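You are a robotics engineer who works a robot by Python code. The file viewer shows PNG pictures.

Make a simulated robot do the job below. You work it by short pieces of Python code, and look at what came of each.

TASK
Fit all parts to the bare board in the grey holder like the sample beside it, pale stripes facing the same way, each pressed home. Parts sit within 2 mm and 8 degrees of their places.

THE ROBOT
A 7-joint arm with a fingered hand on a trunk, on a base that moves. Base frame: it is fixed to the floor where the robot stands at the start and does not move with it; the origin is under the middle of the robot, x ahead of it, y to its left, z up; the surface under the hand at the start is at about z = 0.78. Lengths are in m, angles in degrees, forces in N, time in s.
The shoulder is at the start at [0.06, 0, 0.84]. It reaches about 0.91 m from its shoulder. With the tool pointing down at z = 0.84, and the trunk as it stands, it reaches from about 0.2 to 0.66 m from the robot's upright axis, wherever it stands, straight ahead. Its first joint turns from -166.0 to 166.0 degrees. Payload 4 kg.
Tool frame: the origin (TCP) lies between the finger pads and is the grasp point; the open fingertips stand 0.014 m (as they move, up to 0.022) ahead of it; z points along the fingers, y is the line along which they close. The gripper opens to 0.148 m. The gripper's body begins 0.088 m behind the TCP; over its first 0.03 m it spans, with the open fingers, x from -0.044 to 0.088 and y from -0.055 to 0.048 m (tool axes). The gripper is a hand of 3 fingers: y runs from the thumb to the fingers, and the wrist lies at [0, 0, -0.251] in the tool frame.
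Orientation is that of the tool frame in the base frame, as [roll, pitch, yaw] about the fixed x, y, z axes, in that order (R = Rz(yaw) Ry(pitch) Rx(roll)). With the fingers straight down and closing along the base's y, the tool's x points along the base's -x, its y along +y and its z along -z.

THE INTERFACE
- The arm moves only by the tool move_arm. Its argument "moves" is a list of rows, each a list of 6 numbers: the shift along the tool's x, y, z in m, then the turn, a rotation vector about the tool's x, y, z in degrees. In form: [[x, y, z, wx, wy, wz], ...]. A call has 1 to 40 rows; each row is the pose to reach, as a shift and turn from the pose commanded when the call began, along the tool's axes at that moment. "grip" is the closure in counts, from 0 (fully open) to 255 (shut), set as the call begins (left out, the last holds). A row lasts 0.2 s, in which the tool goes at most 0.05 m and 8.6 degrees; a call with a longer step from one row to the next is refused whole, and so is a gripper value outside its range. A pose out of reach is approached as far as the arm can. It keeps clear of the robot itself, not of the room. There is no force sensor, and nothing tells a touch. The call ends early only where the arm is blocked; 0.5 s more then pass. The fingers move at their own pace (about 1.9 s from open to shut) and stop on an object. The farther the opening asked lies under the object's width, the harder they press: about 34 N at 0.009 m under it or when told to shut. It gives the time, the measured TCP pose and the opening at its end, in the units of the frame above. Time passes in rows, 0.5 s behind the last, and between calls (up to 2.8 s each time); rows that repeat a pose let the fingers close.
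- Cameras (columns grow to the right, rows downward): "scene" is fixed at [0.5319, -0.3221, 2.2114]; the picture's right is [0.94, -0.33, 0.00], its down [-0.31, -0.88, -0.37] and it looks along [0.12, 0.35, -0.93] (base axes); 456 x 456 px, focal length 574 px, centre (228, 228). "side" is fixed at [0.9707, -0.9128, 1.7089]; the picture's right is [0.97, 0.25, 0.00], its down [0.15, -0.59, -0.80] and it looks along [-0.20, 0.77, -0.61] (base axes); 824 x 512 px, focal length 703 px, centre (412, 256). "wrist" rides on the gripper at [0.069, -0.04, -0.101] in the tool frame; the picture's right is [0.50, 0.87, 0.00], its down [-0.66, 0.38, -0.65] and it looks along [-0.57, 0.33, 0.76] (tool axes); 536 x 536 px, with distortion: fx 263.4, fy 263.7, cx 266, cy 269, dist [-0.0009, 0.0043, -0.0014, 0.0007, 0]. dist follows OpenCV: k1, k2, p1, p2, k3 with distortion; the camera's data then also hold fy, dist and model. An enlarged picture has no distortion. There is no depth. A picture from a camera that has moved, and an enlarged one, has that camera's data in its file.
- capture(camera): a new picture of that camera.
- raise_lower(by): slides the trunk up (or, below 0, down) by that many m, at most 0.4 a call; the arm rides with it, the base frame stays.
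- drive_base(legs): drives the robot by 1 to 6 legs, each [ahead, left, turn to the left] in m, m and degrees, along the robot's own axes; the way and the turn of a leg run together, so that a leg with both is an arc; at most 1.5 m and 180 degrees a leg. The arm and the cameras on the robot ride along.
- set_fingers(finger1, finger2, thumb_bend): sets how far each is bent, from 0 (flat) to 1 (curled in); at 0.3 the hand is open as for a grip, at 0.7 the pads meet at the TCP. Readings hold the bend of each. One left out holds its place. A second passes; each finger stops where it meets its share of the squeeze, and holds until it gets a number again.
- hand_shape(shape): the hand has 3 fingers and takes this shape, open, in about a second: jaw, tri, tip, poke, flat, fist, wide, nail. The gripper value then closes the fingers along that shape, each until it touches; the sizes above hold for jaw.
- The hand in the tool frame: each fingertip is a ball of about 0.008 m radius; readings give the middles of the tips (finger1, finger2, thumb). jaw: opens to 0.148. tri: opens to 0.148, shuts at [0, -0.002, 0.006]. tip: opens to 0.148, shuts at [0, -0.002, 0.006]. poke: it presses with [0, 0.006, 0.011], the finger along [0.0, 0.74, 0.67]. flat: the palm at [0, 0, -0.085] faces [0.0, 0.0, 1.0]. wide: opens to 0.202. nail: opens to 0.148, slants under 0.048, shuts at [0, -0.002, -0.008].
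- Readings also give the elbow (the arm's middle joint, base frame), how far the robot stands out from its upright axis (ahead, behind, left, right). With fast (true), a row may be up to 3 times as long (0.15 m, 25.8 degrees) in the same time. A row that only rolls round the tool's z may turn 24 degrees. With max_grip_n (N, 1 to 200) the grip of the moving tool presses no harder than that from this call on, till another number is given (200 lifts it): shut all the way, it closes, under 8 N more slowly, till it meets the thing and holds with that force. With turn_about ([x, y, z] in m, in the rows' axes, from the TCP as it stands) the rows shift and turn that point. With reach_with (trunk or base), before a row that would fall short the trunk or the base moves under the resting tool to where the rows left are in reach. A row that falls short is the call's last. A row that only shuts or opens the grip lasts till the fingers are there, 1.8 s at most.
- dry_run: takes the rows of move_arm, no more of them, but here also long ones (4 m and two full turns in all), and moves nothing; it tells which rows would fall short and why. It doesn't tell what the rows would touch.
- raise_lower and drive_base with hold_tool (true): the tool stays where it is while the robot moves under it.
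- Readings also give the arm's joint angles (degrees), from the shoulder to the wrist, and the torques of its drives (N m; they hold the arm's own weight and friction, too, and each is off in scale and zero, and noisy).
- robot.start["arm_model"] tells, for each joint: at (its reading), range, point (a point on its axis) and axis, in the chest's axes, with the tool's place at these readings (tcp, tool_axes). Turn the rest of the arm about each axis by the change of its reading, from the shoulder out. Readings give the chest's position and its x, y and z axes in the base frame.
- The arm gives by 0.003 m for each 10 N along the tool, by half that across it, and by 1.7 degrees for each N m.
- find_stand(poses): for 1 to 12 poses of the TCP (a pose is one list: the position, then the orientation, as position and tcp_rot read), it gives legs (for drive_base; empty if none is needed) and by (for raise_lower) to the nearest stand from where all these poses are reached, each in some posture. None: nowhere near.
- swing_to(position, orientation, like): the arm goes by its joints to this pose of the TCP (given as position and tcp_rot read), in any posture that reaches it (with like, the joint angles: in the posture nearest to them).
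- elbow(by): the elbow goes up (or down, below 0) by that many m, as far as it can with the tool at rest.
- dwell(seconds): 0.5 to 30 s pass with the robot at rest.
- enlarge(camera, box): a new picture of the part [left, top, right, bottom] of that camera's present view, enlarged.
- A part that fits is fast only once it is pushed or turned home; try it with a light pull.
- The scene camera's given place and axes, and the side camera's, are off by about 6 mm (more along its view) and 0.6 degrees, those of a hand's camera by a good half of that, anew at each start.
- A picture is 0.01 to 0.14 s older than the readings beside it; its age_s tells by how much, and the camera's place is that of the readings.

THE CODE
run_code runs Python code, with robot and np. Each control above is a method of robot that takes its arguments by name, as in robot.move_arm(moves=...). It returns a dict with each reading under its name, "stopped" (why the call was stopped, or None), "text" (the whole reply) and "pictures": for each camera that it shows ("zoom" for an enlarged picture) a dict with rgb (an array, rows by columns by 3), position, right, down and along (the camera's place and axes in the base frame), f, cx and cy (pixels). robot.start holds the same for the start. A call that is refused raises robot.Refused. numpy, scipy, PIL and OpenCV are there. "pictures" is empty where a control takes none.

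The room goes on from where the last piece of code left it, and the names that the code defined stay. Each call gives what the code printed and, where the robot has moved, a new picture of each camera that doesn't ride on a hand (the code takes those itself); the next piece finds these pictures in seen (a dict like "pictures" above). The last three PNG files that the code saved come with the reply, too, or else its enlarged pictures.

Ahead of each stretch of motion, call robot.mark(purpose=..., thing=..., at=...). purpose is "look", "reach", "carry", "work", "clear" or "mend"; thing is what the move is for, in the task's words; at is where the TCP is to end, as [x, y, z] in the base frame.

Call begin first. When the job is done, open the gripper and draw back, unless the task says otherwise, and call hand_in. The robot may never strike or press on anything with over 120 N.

Request:
begin()

```text
The code runs in /workdir/runs/start0.
clock: 0.0
position: [0.3843, 0.096, 1.0941]
tcp_rot: [179.9, 0.3, -179.9]
finger_gap: 0.1479
shape: jaw
bend: [0.3, 0.3, 0.3]
fingertips: [[0.0713, 0.0404, 0.0057], [-0.0712, 0.0408, 0.0058], [0.0007, -0.0826, 0.0062]]
joint angles: [-15.5, 4.1, 1.2, 60.5, -0.1, 115.2, -73.3]
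joint torques: [-0.62, -6.81, 0.1, -3.66, -0.04, 0.03, 0.01]
elbow: [0.1161, 0.0182, 1.1738]
trunk travel left (down, up): [-0.275, 0.315]
robot x, y, heading: [0.0004, 0.0043, -0.3]
stands out: [0.467, 0.285, 0.337, 0.261]
chest position: [0.0003, -0.0, 0.8398]
chest axes: [[1.0, 0.0, 0.0], [0.0, 1.0, -0.0001], [0.0, 0.0001, 1.0]]
at 0 s; pictures: scene, side
```

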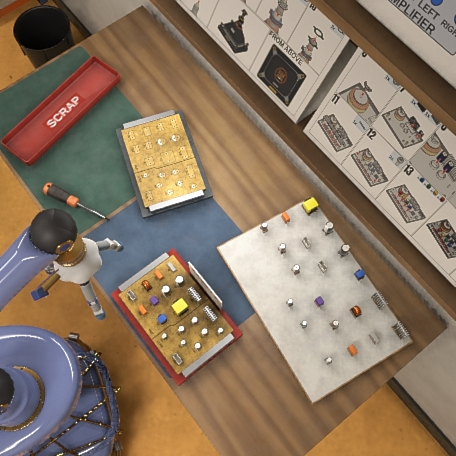

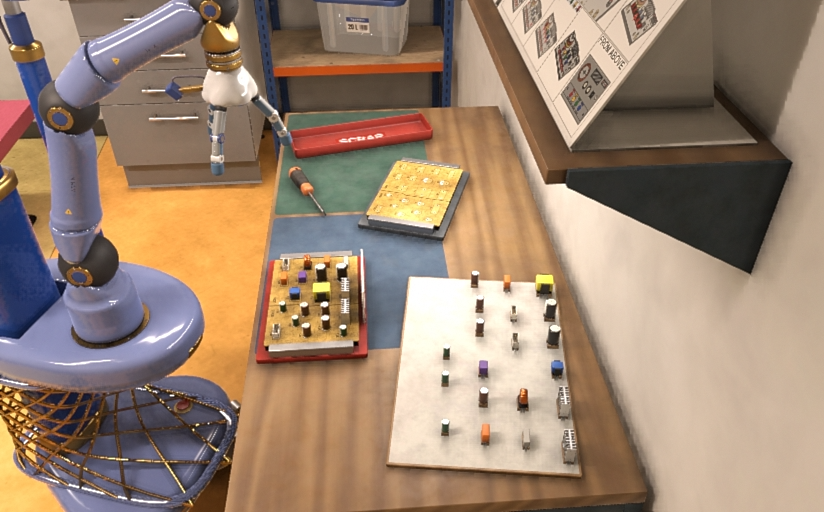

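```python
import numpy as np, cv2, time, json
from PIL import Image
print(robot.start.keys())
print(robot.start['arm_model'])
for k,v in robot.start['pictures'].items():
    print(k,{a:b for a,b in v.items() if a!='rgb'})
def save(p,name):
    Image.fromarray(p['rgb'] if isinstance(p,dict) else p).save(name)
Z={}
def zoom(cam,box,name):
    r=robot.enlarge(camera=cam,box=box)
    p=r['pictures']['zoom']; Z[name]=p; save(p,name+'.png'); return p
p=zoom('scene',[105,240,250,385],'sc_sample')
print({a:b for a,b in p.items() if a!='rgb'},p['rgb'].shape)
p=zoom('scene',[105,102,225,222],'sc_bare')
p=zoom('scene',[210,190,425,405],'sc_mat')
```

```text
dict_keys(['stopped', 'text', 'clock', 'position', 'tcp_rot', 'finger_gap', 'shape', 'bend', 'fingertips', 'joint angles', 'joint torques', 'elbow', 'trunk travel left (down, up)', 'robot x, y, heading', 'stands out', 'chest position', 'chest axes', 'pictures', 'arm_model'])
{'at': [-15.48, 4.09, 1.22, 60.48, -0.12, 115.16, -73.31], 'range': [[-164.0, 164.0], [-84.0, 118.0], [-147.0, 147.0], [2.0, 147.0], [-164.0, 164.0], [-115.0, 115.0], [-172.0, 172.0]], 'point': [[0.06, -0.0001, -0.1617], [0.06, -0.0001, 0.0002], [0.0669, 0.0018, 0.1009], [0.118, 0.0168, 0.3333], [0.1926, 0.039, 0.4107], [0.3828, 0.096, 0.5052], [0.3831, 0.096, 0.4352]], 'axis': [[0.0, 0.0001, -1.0], [-0.267, 0.9637, 0.0001], [0.0688, 0.019, 0.9975], [-0.2875, 0.9578, 0.0016], [0.8652, 0.259, 0.4294], [-0.2866, 0.9581, -0.0003], [0.0045, 0.001, -1.0]], 'slides': [False, False, False, False, False, False, False], 'tcp': [0.384, 0.0962, 0.2545], 'tool_axes': [[-1.0, 0.0007, -0.0045], [0.0007, 1.0, 0.001], [0.0045, 0.001, -1.0]]}
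scene {'position': array([ 0.5319, -0.3221,  2.2114]), 'right': array([ 0.9432, -0.3322,  0.    ]), 'down': array([-0.3088, -0.8769, -0.3683]), 'along': array([ 0.1223,  0.3473, -0.9297]), 'f': 573.8, 'cx': 228.0, 'cy': 228.0, 'age_s': 0.114}
wrist {'position': array([0.3151, 0.056 , 1.1928]), 'right': array([-4.995e-01,  8.664e-01, -6.000e-04]), 'down': array([0.6523, 0.3765, 0.6579]), 'along': array([ 0.5701,  0.3282, -0.7531]), 'f': 263.4, 'cx': 266.0, 'cy': 269.0, 'fy': 263.7, 'dist': array([-0.0009,  0.0043, -0.0014,  0.0007,  0.    ]), 'model': 'radial', 'age_s': 0.108}
side {'position': array([ 0.9707, -0.9128,  1.7089]), 'right': array([0.9692, 0.2461, 0.    ]), 'down': array([ 0.1489, -0.5866, -0.7961]), 'along': array([-0.1959,  0.7716, -0.6052]), 'f': 703.4, 'cx': 412.0, 'cy': 256.0, 'age_s': 0.106}
{'position': array([ 0.5319, -0.3221,  2.2114]), 'right': array([ 0.9432, -0.3322,  0.    ]), 'down': array([-0.3088, -0.8769, -0.3683]), 'along': array([ 0.1223,  0.3473, -0.9297]), 'f': 1804.6, 'cx': 386.8, 'cy': -37.7, 'age_s': 0.114} (456, 456, 3)
at 0 s; pictures: sc_sample.png, sc_bare.png, sc_mat.png
```

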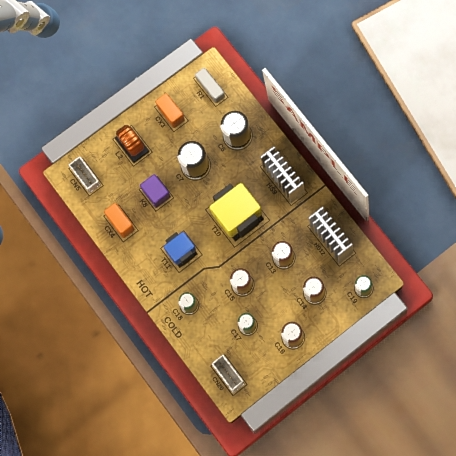

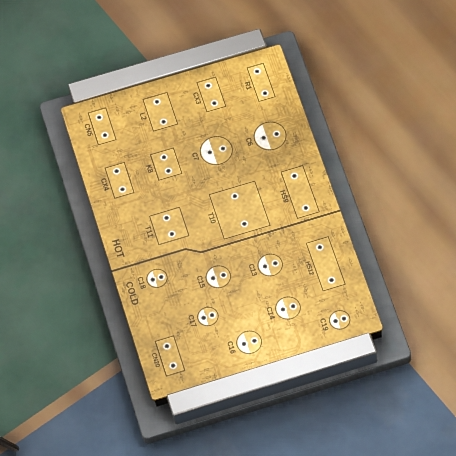

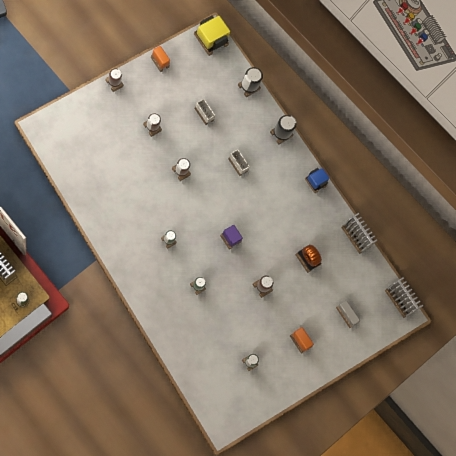

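```python
def mosaic(cam,x0,y0,nx,ny,name):
    W,H=(456,456) if cam=='scene' else (824,512)
    bw,bh=(76,76) if cam=='scene' else (137,85)
    tiles=[]
    for j in range(ny):
        for i in range(nx):
            r=robot.enlarge(camera=cam,box=[x0+i*bw,y0+j*bh,x0+(i+1)*bw,y0+(j+1)*bh])
            tiles.append(r['pictures']['zoom'])
    return tiles
T_sample=mosaic('scene',103,238,2,2,'a')
for t in T_sample: print(t['rgb'].shape,t['f'],t['cx'],t['cy'])
def stitch(T,nx):
    rows=[np.hstack([t['rgb'] for t in T[j:j+nx]]) for j in range(0,len(T),nx)]
    d=dict(T[0]); d['rgb']=np.vstack(rows); return d
S_sample=stitch(T_sample,2); save(S_sample,'S_sample.png')
S_bare=stitch(mosaic('scene',90,88,2,2,'a'),2); save(S_bare,'S_bare.png')
S_mat=stitch(mosaic('scene',200,185,3,3,'a'),3); save(S_mat,'S_mat.png')
```

```text
(456, 456, 3) 3443.0 750.0 -60.0
(456, 456, 3) 3443.0 294.0 -60.0
(456, 456, 3) 3443.0 750.0 -516.0
(456, 456, 3) 3443.0 294.0 -516.0
at 0 s; pictures: S_sample.png, S_bare.png, S_mat.png
```

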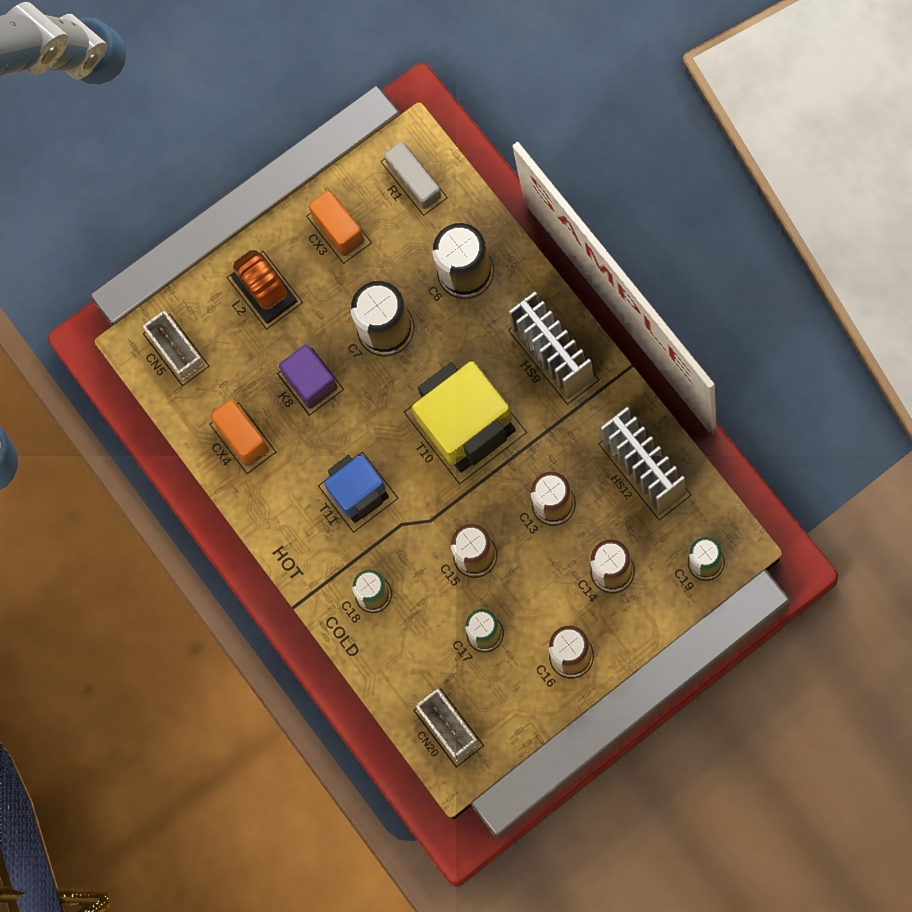

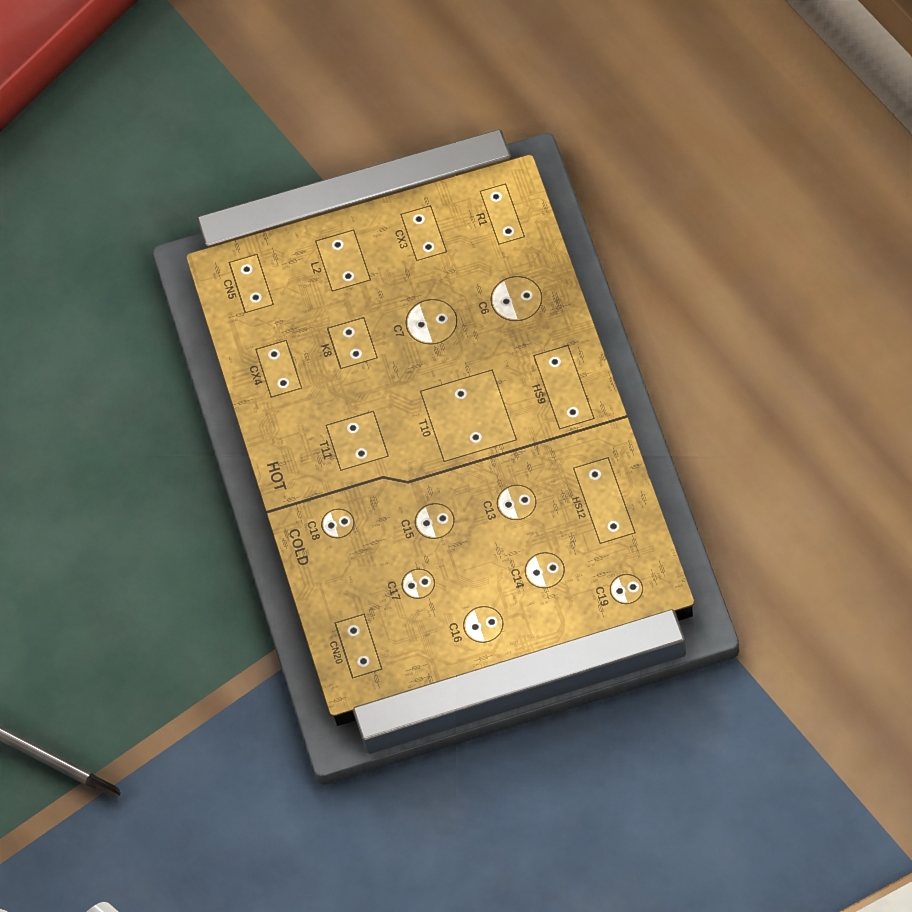

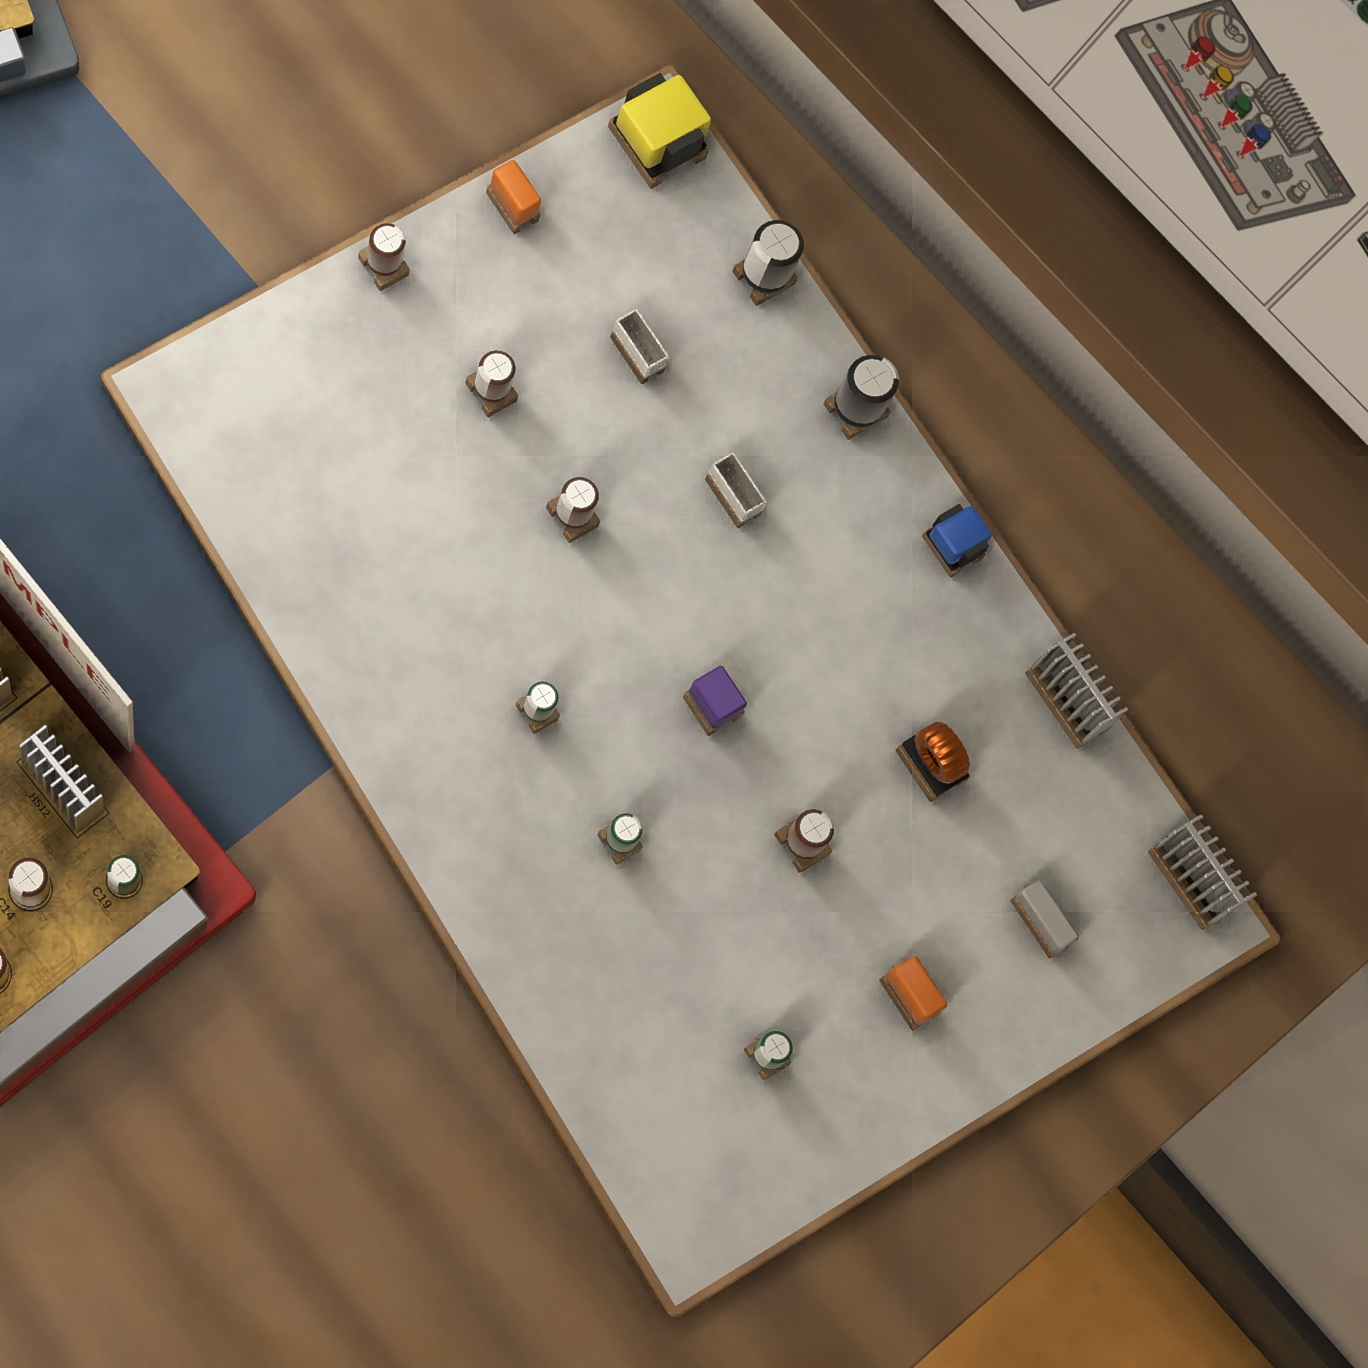

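```python
D_sample=stitch(mosaic('side',245,215,1,2,'a'),1); save(D_sample,'D_sample.png')
D_bare=stitch(mosaic('side',345,155,1,1,'a'),1); save(D_bare,'D_bare.png')
D_mat=stitch(mosaic('side',375,245,2,3,'a'),2); save(D_mat,'D_mat.png')
for d in (D_sample,D_bare,D_mat): print(d['rgb'].shape,d['f'],d['cx'],d['cy'])
```

```text
(1024, 824, 3) 4230.4 1004.4 247.0
(512, 824, 3) 4230.4 403.0 607.9
(1536, 1648, 3) 4230.4 222.5 66.5
at 0 s; pictures: D_sample.png, D_bare.png, D_mat.png
```

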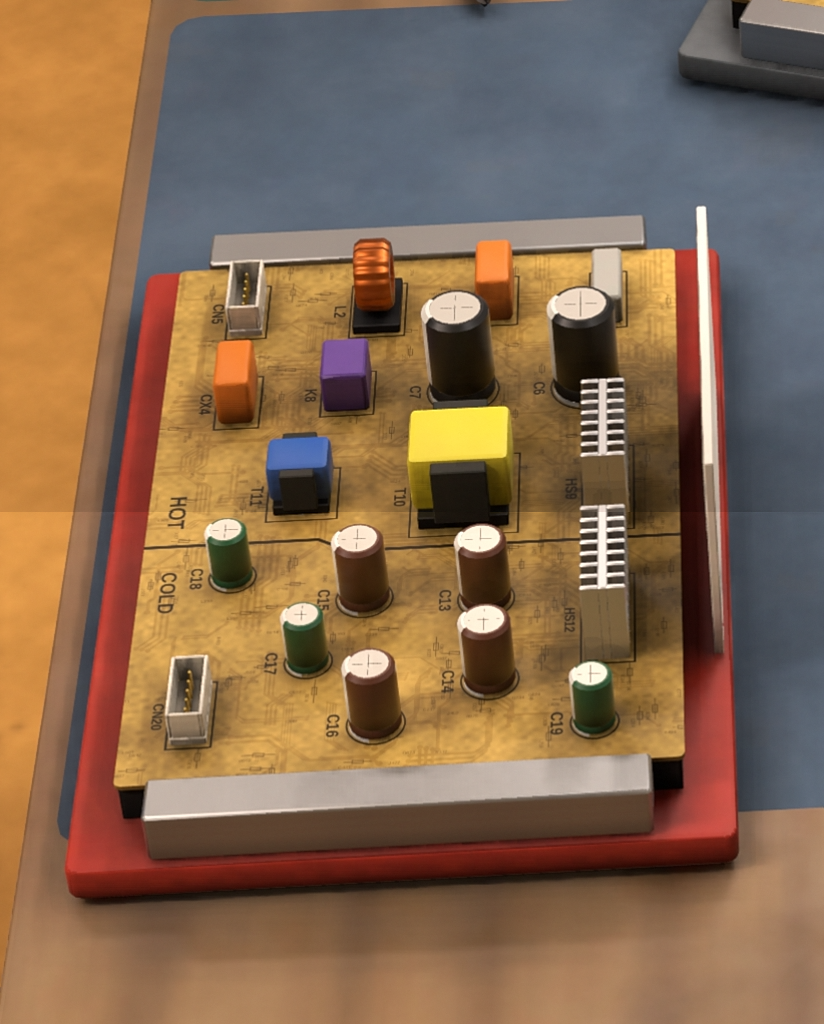

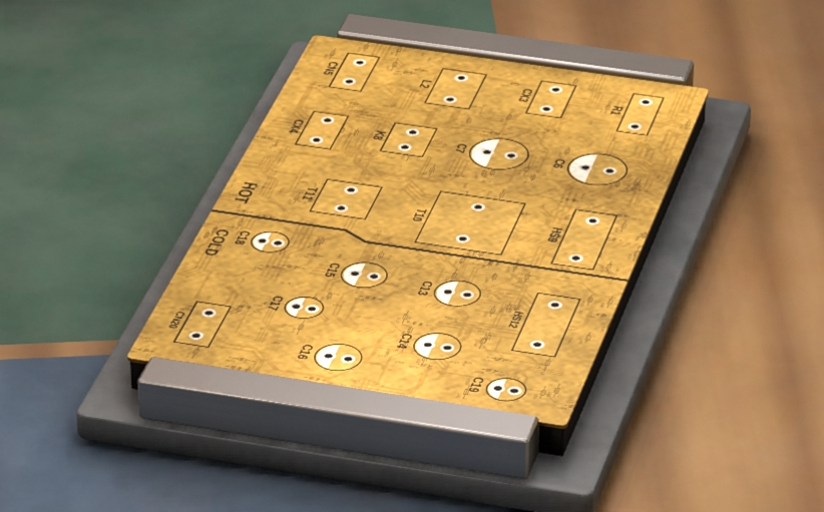

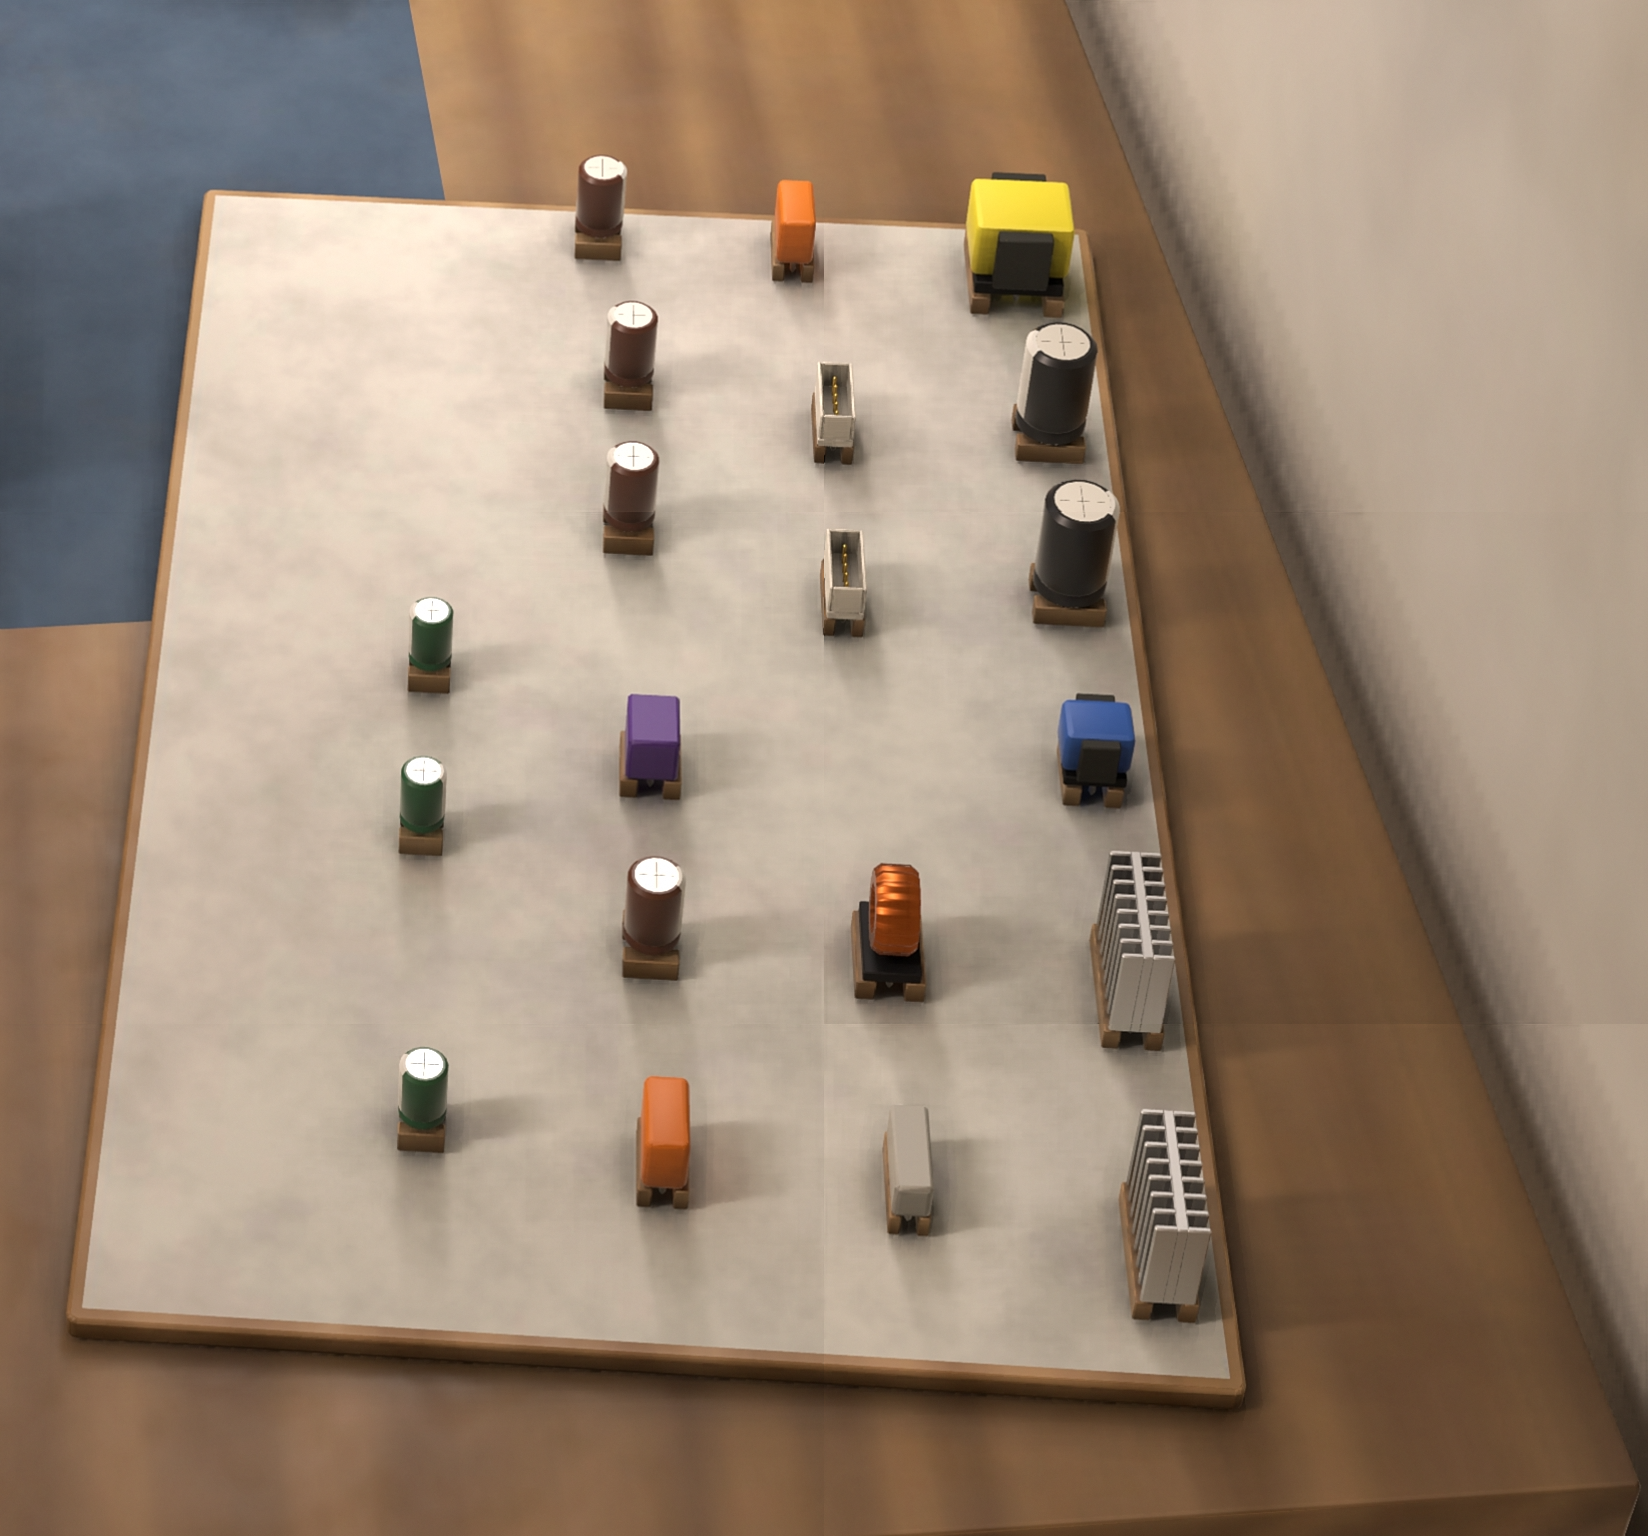

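```python
r=robot.capture(camera='wrist'); w0=r['pictures']['wrist']; print({a:b for a,b in w0.items() if a!='rgb'}); print(r['text'])
save(cv2.resize(w0['rgb'],None,fx=2,fy=2,interpolation=cv2.INTER_CUBIC),'w0.png')
print(r.keys())
```

```text
{'position': array([0.3151, 0.056 , 1.1928]), 'right': array([-4.995e-01,  8.664e-01, -6.000e-04]), 'down': array([0.6523, 0.3765, 0.6579]), 'along': array([ 0.5701,  0.3282, -0.7531]), 'f': 263.4, 'cx': 266.0, 'cy': 269.0, 'fy': 263.7, 'dist': array([-0.0009,  0.0043, -0.0014,  0.0007,  0.    ]), 'model': 'radial', 'age_s': 0.108}
taken
dict_keys(['stopped', 'text', 'taken', 'pictures'])
at 0 s; pictures: w0.png
```

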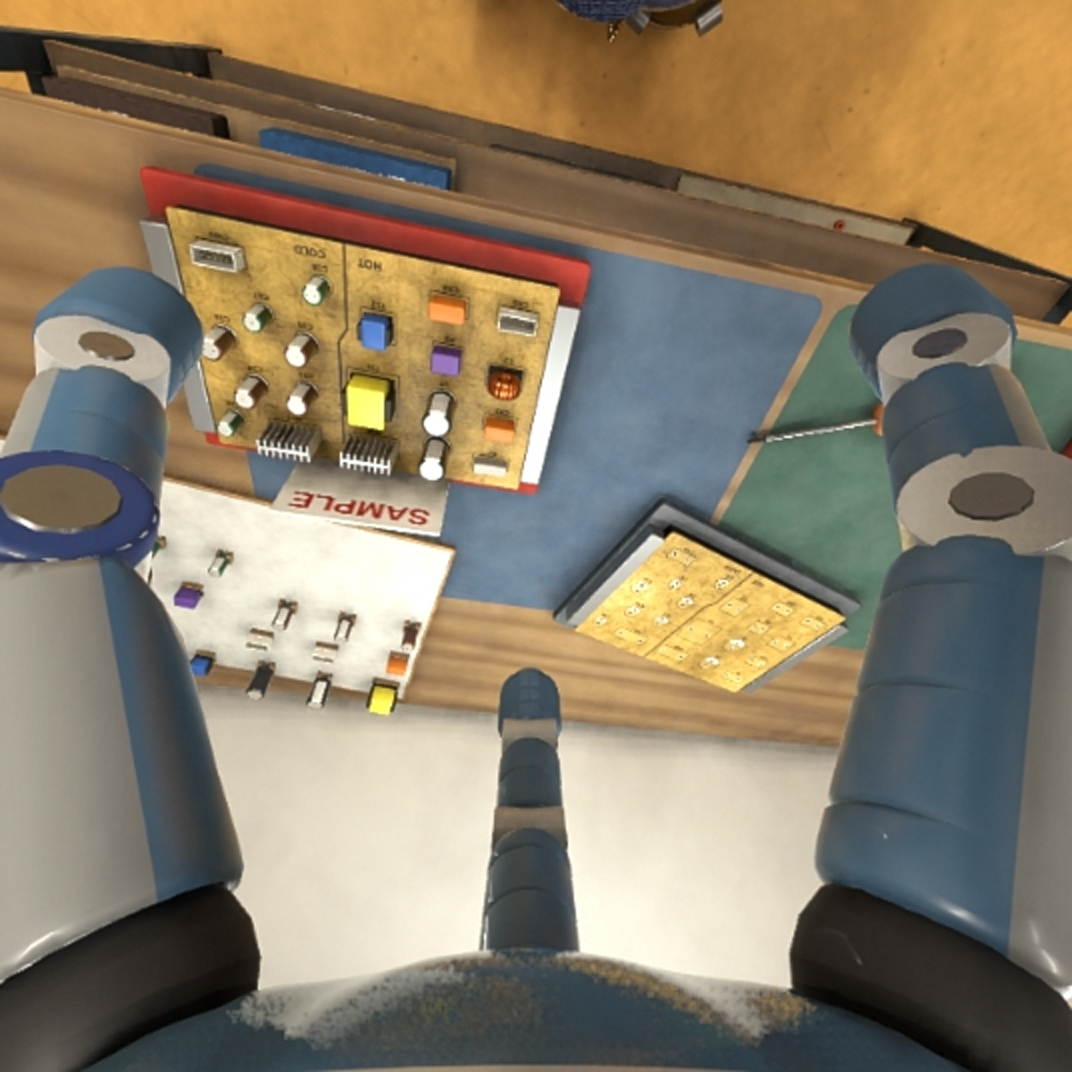

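```python
from scipy.spatial.transform import Rotation as Rot
from scipy.optimize import least_squares
np.set_printoptions(precision=4,suppress=True,linewidth=160)
def camR(p):
    M=np.array([p['right'],p['down'],p['along']]).T
    U,_,Vt=np.linalg.svd(M); return U@Vt
def ray(p,uv):
    d=camR(p)@np.array([(uv[0]-p['cx'])/p['f'],(uv[1]-p['cy'])/p.get('fy',p['f']),1.]); return np.array(p['position']),d/np.linalg.norm(d)
def proj(p,X):
    X=np.atleast_2d(X); c=(X-p['position'])@camR(p)
    return np.c_[p['cx']+p['f']*c[:,0]/c[:,2],p['cy']+p.get('fy',p['f'])*c[:,1]/c[:,2]]
def onz(p,uv,z):
    o,d=ray(p,uv); return o+d*(z-o[2])/d[2]
def tri(obs):
    A=np.zeros((3,3));b=np.zeros(3)
    for p,uv in obs:
        o,d=ray(p,uv);M=np.eye(3)-np.outer(d,d);A+=M;b+=M@o
    X=np.linalg.solve(A,b)
    return X,[np.linalg.norm(np.cross(X-ray(p,uv)[0],ray(p,uv)[1])) for p,uv in obs]
holesS={'R1':[(496,197),(508,231)],'CX3':[(419,219),(428,247)],'L2':[(337,244),(348,276)],'CN5':[(246,269),(256,297)],
'CX4':[(274,354),(283,383)],'K8':[(349,332),(356,354)],'C7':[(441,318),(421,325)],'C6':[(526,295),(506,301)],
'HS9':[(555,362),(573,412)],'T10':[(461,394),(476,437)],'T11':[(353,428),(361,453)],'HS12':[(595,474),(613,526)],
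'C13':[(524,500),(508,505)],'C14':[(553,568),(536,573)],'C15':[(442,518),(426,523)],'C16':[(491,622),(475,627)],
'C17':[(425,581),(411,586)],'C18':[(344,521),(331,525)],'C19':[(633,587),(619,591)],'CN20':[(353,631),(363,661)]}
holesD={'R1':[(645,102),(635,127)],'CX3':[(555,89),(546,109)],'L2':[(461,78),(450,99)],'CN5':[(359,62),(349,81)],
'CX4':[(327,120),(316,140)],'K8':[(412,132),(405,147)],'C7':[(511,155),(487,152)],'C6':[(609,171),(585,168)],
'HS9':[(593,221),(576,258)],'T10':[(478,207),(463,239)],'T11':[(351,190),(341,208)],'HS12':[(554,305),(537,344)],
'C13':[(467,294),(448,292)],'C14':[(447,347),(428,345)],'C15':[(374,276),(355,273)],'C16':[(348,358),(328,356)],
'C17':[(312,309),(296,306)],'C18':[(277,243),(262,241)],'C19':[(514,390),(498,388)],'CN20':[(208,313),(196,335)]}
from scipy import ndimage as ndi
def darkc(img,uv,rad=4.0):
    g=img.astype(float)[...,0]
    c=np.array(uv,float)+0.5
    for it in range(6):
        x0,y0=int(c[0]),int(c[1]);R=int(rad)+3
        ys,xs=np.mgrid[y0-R:y0+R+1,x0-R:x0+R+1]
        sub=g[ys,xs];d=np.hypot(xs+.5-c[0],ys+.5-c[1]);m=d<rad+.5
        hi=np.percentile(sub[d<rad+2],70);lo=sub[m].min()
        w=np.clip((hi-0.25*(hi-lo)-sub),0,None)*m
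        c=np.array([(w*(xs+.5)).sum(),(w*(ys+.5)).sum()])/w.sum()
    return c
hS={k:[darkc(S_bare['rgb'],u) for u in v] for k,v in holesS.items()}
hD={k:[darkc(D_bare['rgb'],u,4.5) for u in v] for k,v in holesD.items()}
for k in hS:
    a,e=tri([(S_bare,hS[k][0]),(D_bare,hD[k][0])]);b,e2=tri([(S_bare,hS[k][1]),(D_bare,hD[k][1])])
    print(k,(a+b)/2,round(np.linalg.norm(a-b)*1000,1),round(np.degrees(np.arctan2(*(a-b)[1::-1])),1),np.round(e[0]*1000,1))
for n,a,b in [('matNW',(103,375),(207,192)),('matSW',(675,1315),(68,1320)),('matSE',(1280,937),(1245,1385)),('blk1',(779,242),(1062,342)),('blk2',(874,376),(1083,501)),('grn3',(777,1047),(424,1064)),('brn1',(388,238),(602,168)),('HS',(1223,903),(1183,1227))]:
    print(n,*tri([(S_mat,a),(D_mat,b)]))
sc=robot.start['pictures']['scene'];sd=robot.start['pictures']['side']
save(cv2.resize(sc['rgb'],None,fx=2,fy=2,interpolation=cv2.INTER_CUBIC),'sc.png');save(cv2.resize(sd['rgb'],None,fx=2,fy=2,interpolation=cv2.INTER_CUBIC),'sd.png')
p=zoom('side',[130,20,360,200],'hand_side')
```

```text
R1 [0.6867 0.5496 0.8249] 19.8 89.2 12.5
CX3 [0.649  0.5517 0.8254] 15.9 89.1 12.6
L2 [0.6093 0.5499 0.8259] 17.8 89.1 12.6
CN5 [0.5658 0.552  0.8264] 15.8 89.1 12.7
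CX4 [0.5651 0.5044 0.8262] 15.9 89.1 12.3
K8 [0.6008 0.5062 0.8259] 12.0 89.1 12.3
C7 [0.6384 0.5052 0.8254] 9.9 0.3 12.2
C6 [0.6791 0.504  0.8249] 9.9 -0.2 12.1
HS9 [0.6853 0.4524 0.8247] 27.7 89.1 11.9
T10 [0.6396 0.4526 0.8252] 23.7 89.2 12.0
T11 [0.5881 0.4568 0.8259] 13.9 89.1 12.0
HS12 [0.6843 0.3909 0.8245] 27.8 89.2 11.5
C13 [0.6468 0.403  0.825 ] 7.6 -0.7 11.5
C14 [0.6482 0.3663 0.8248] 7.6 -0.8 11.3
C15 [0.6091 0.4063 0.8253] 7.6 -0.3 11.6
C16 [0.6142 0.3496 0.8251] 7.7 -0.8 11.2
C17 [0.5928 0.3785 0.8255] 6.2 -1.1 11.5
C18 [0.5677 0.4192 0.8259] 6.2 -0.2 11.8
C19 [0.6797 0.3453 0.8244] 6.2 -0.6 11.1
CN20 [0.5589 0.3579 0.8258] 15.8 89.2 11.4
matNW [0.6814 0.1673 0.8016] [np.float64(0.009778031218909437), np.float64(0.009778031218909591)]
matSW [ 0.7629 -0.2794  0.7987] [np.float64(0.006322014239919202), np.float64(0.006322014239919238)]
matSE [ 1.0549 -0.225   0.7981] [np.float64(0.0068719609764622755), np.float64(0.0068719609764625)]
blk1 [0.9708 0.1136 0.8411] [np.float64(0.009060078004973172), np.float64(0.00906007800497328)]
blk2 [0.9842 0.0439 0.8404] [np.float64(0.008363248223088645), np.float64(0.008363248223088511)]
grn3 [ 0.8369 -0.1991  0.826 ] [np.float64(0.007274652806251096), np.float64(0.007274652806251306)]
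brn1 [0.8149 0.1748 0.8324] [np.float64(0.00942992482472514), np.float64(0.009429924824725036)]
HS [ 1.0313 -0.206   0.8282] [np.float64(0.0098247557474164), np.float64(0.0098247557474165)]
at 0 s; pictures: sc.png, sd.png, hand_side.png
```

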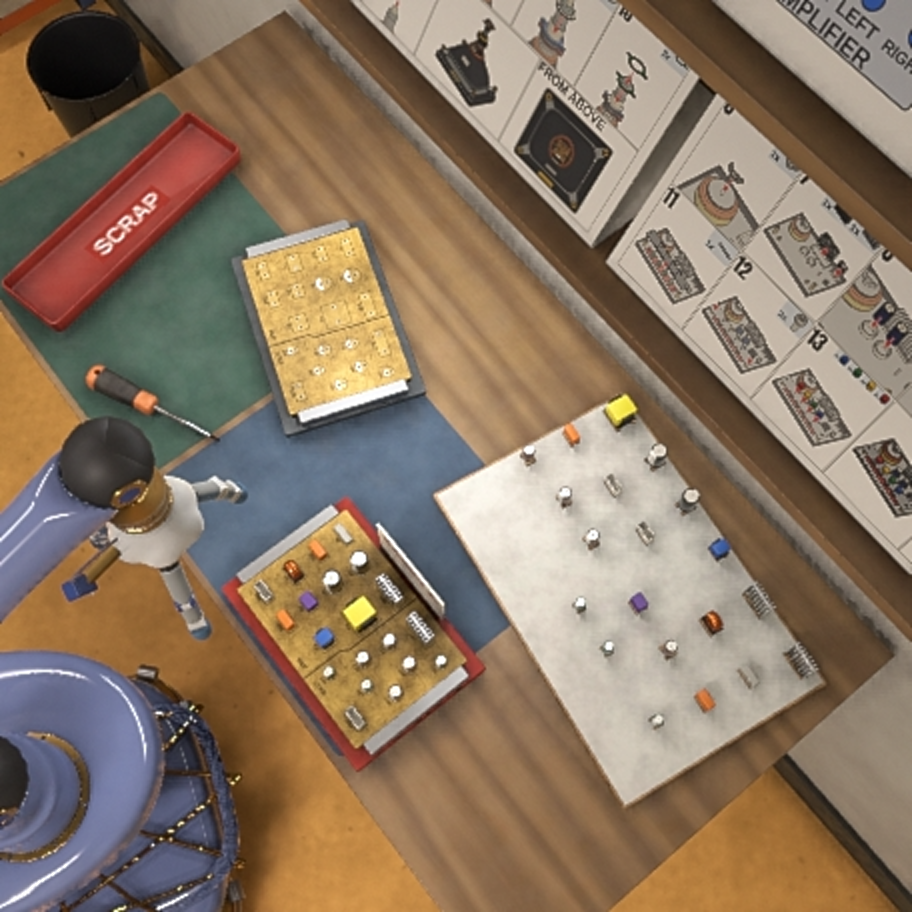

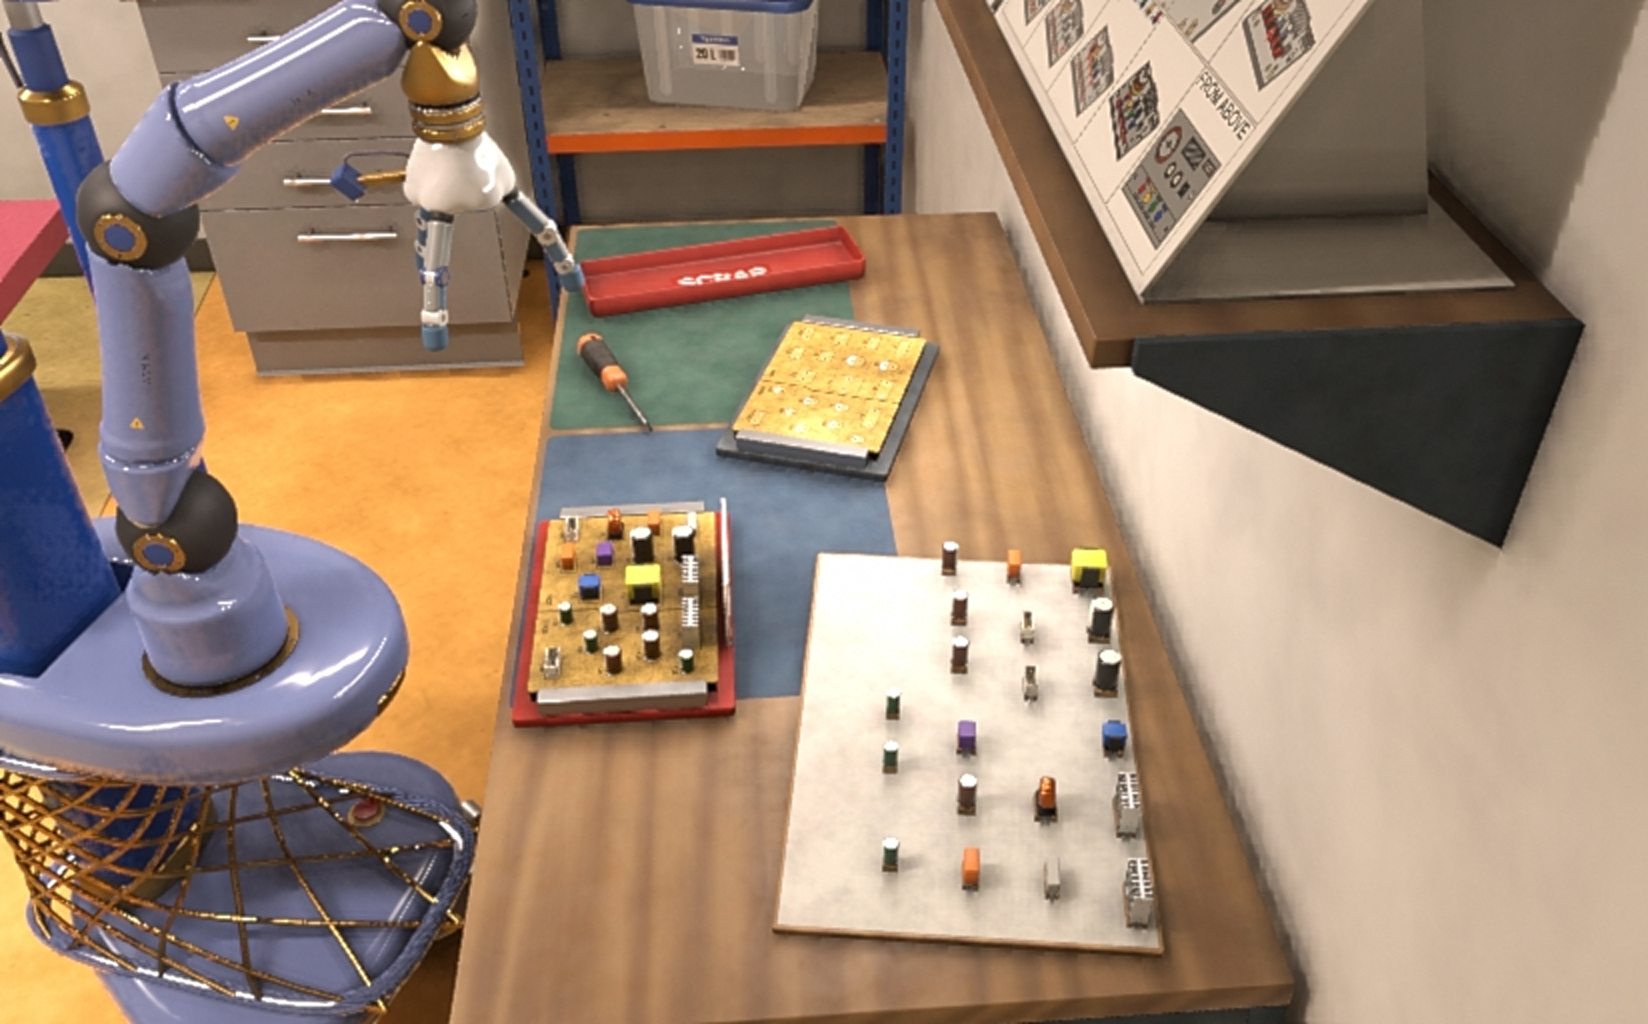

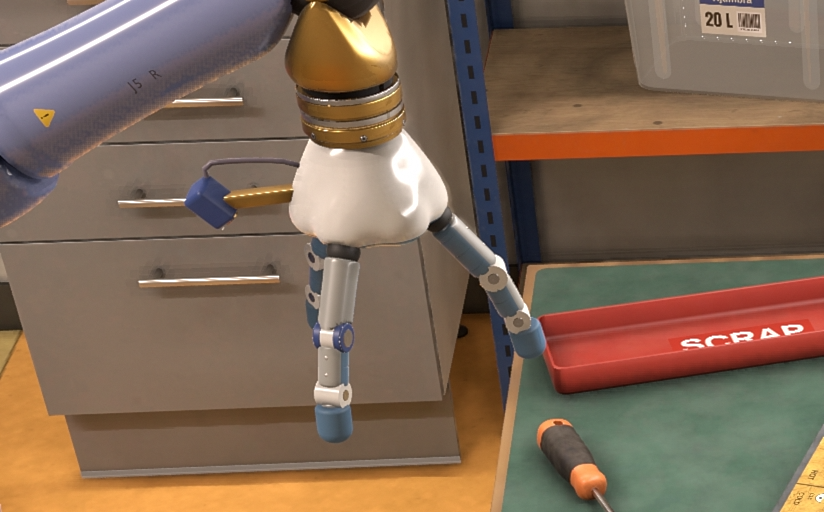

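```python
def wz(box):
    return robot.enlarge(camera='wrist',box=[int(round(b)) for b in box])['pictures']['zoom']
W_bare=wz([280,235,430,385]); save(cv2.resize(W_bare['rgb'],None,fx=2,fy=2,interpolation=cv2.INTER_CUBIC),'a.png'); print({a:b for a,b in W_bare.items() if a!='rgb'},W_bare['rgb'].shape)
def wmosaic(x0,y0,nx,ny,b=89):
    return stitch([wz([x0+i*b,y0+j*b,x0+(i+1)*b,y0+(j+1)*b]) for j in range(ny) for i in range(nx)],nx)
T=[wz([270+i*89,255,270+(i+1)*89,255+89]) for i in range(2)]
for t in T: print({a:b for a,b in t.items() if a!='rgb'},t['rgb'].shape)
W_bare=stitch(T,2); save(W_bare,'a.png')
W_sample=wmosaic(60,80,3,2); save(W_sample,'b.png')
W_mat=wmosaic(60,270,2,1); save(W_mat,'c.png')
```

```text
{'position': array([0.3151, 0.056 , 1.1928]), 'right': array([-0.4995,  0.8664, -0.0006]), 'down': array([0.6523, 0.3765, 0.6579]), 'along': array([ 0.5701,  0.3282, -0.7531]), 'f': 940.9, 'cx': -49.6, 'cy': 121.2, 'age_s': 0.108} (536, 536, 3)
{'position': array([0.3151, 0.056 , 1.1928]), 'right': array([-0.4995,  0.8664, -0.0006]), 'down': array([0.6523, 0.3765, 0.6579]), 'along': array([ 0.5701,  0.3282, -0.7531]), 'f': 1585.1, 'cx': -23.9, 'cy': 84.1, 'age_s': 0.108} (536, 536, 3)
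{'position': array([0.3151, 0.056 , 1.1928]), 'right': array([-0.4995,  0.8664, -0.0006]), 'down': array([0.6523, 0.3765, 0.6579]), 'along': array([ 0.5701,  0.3282, -0.7531]), 'f': 1586.5, 'cx': -559.2, 'cy': 84.0, 'age_s': 0.108} (536, 536, 3)
at 0 s; pictures: a.png, b.png, c.png
```

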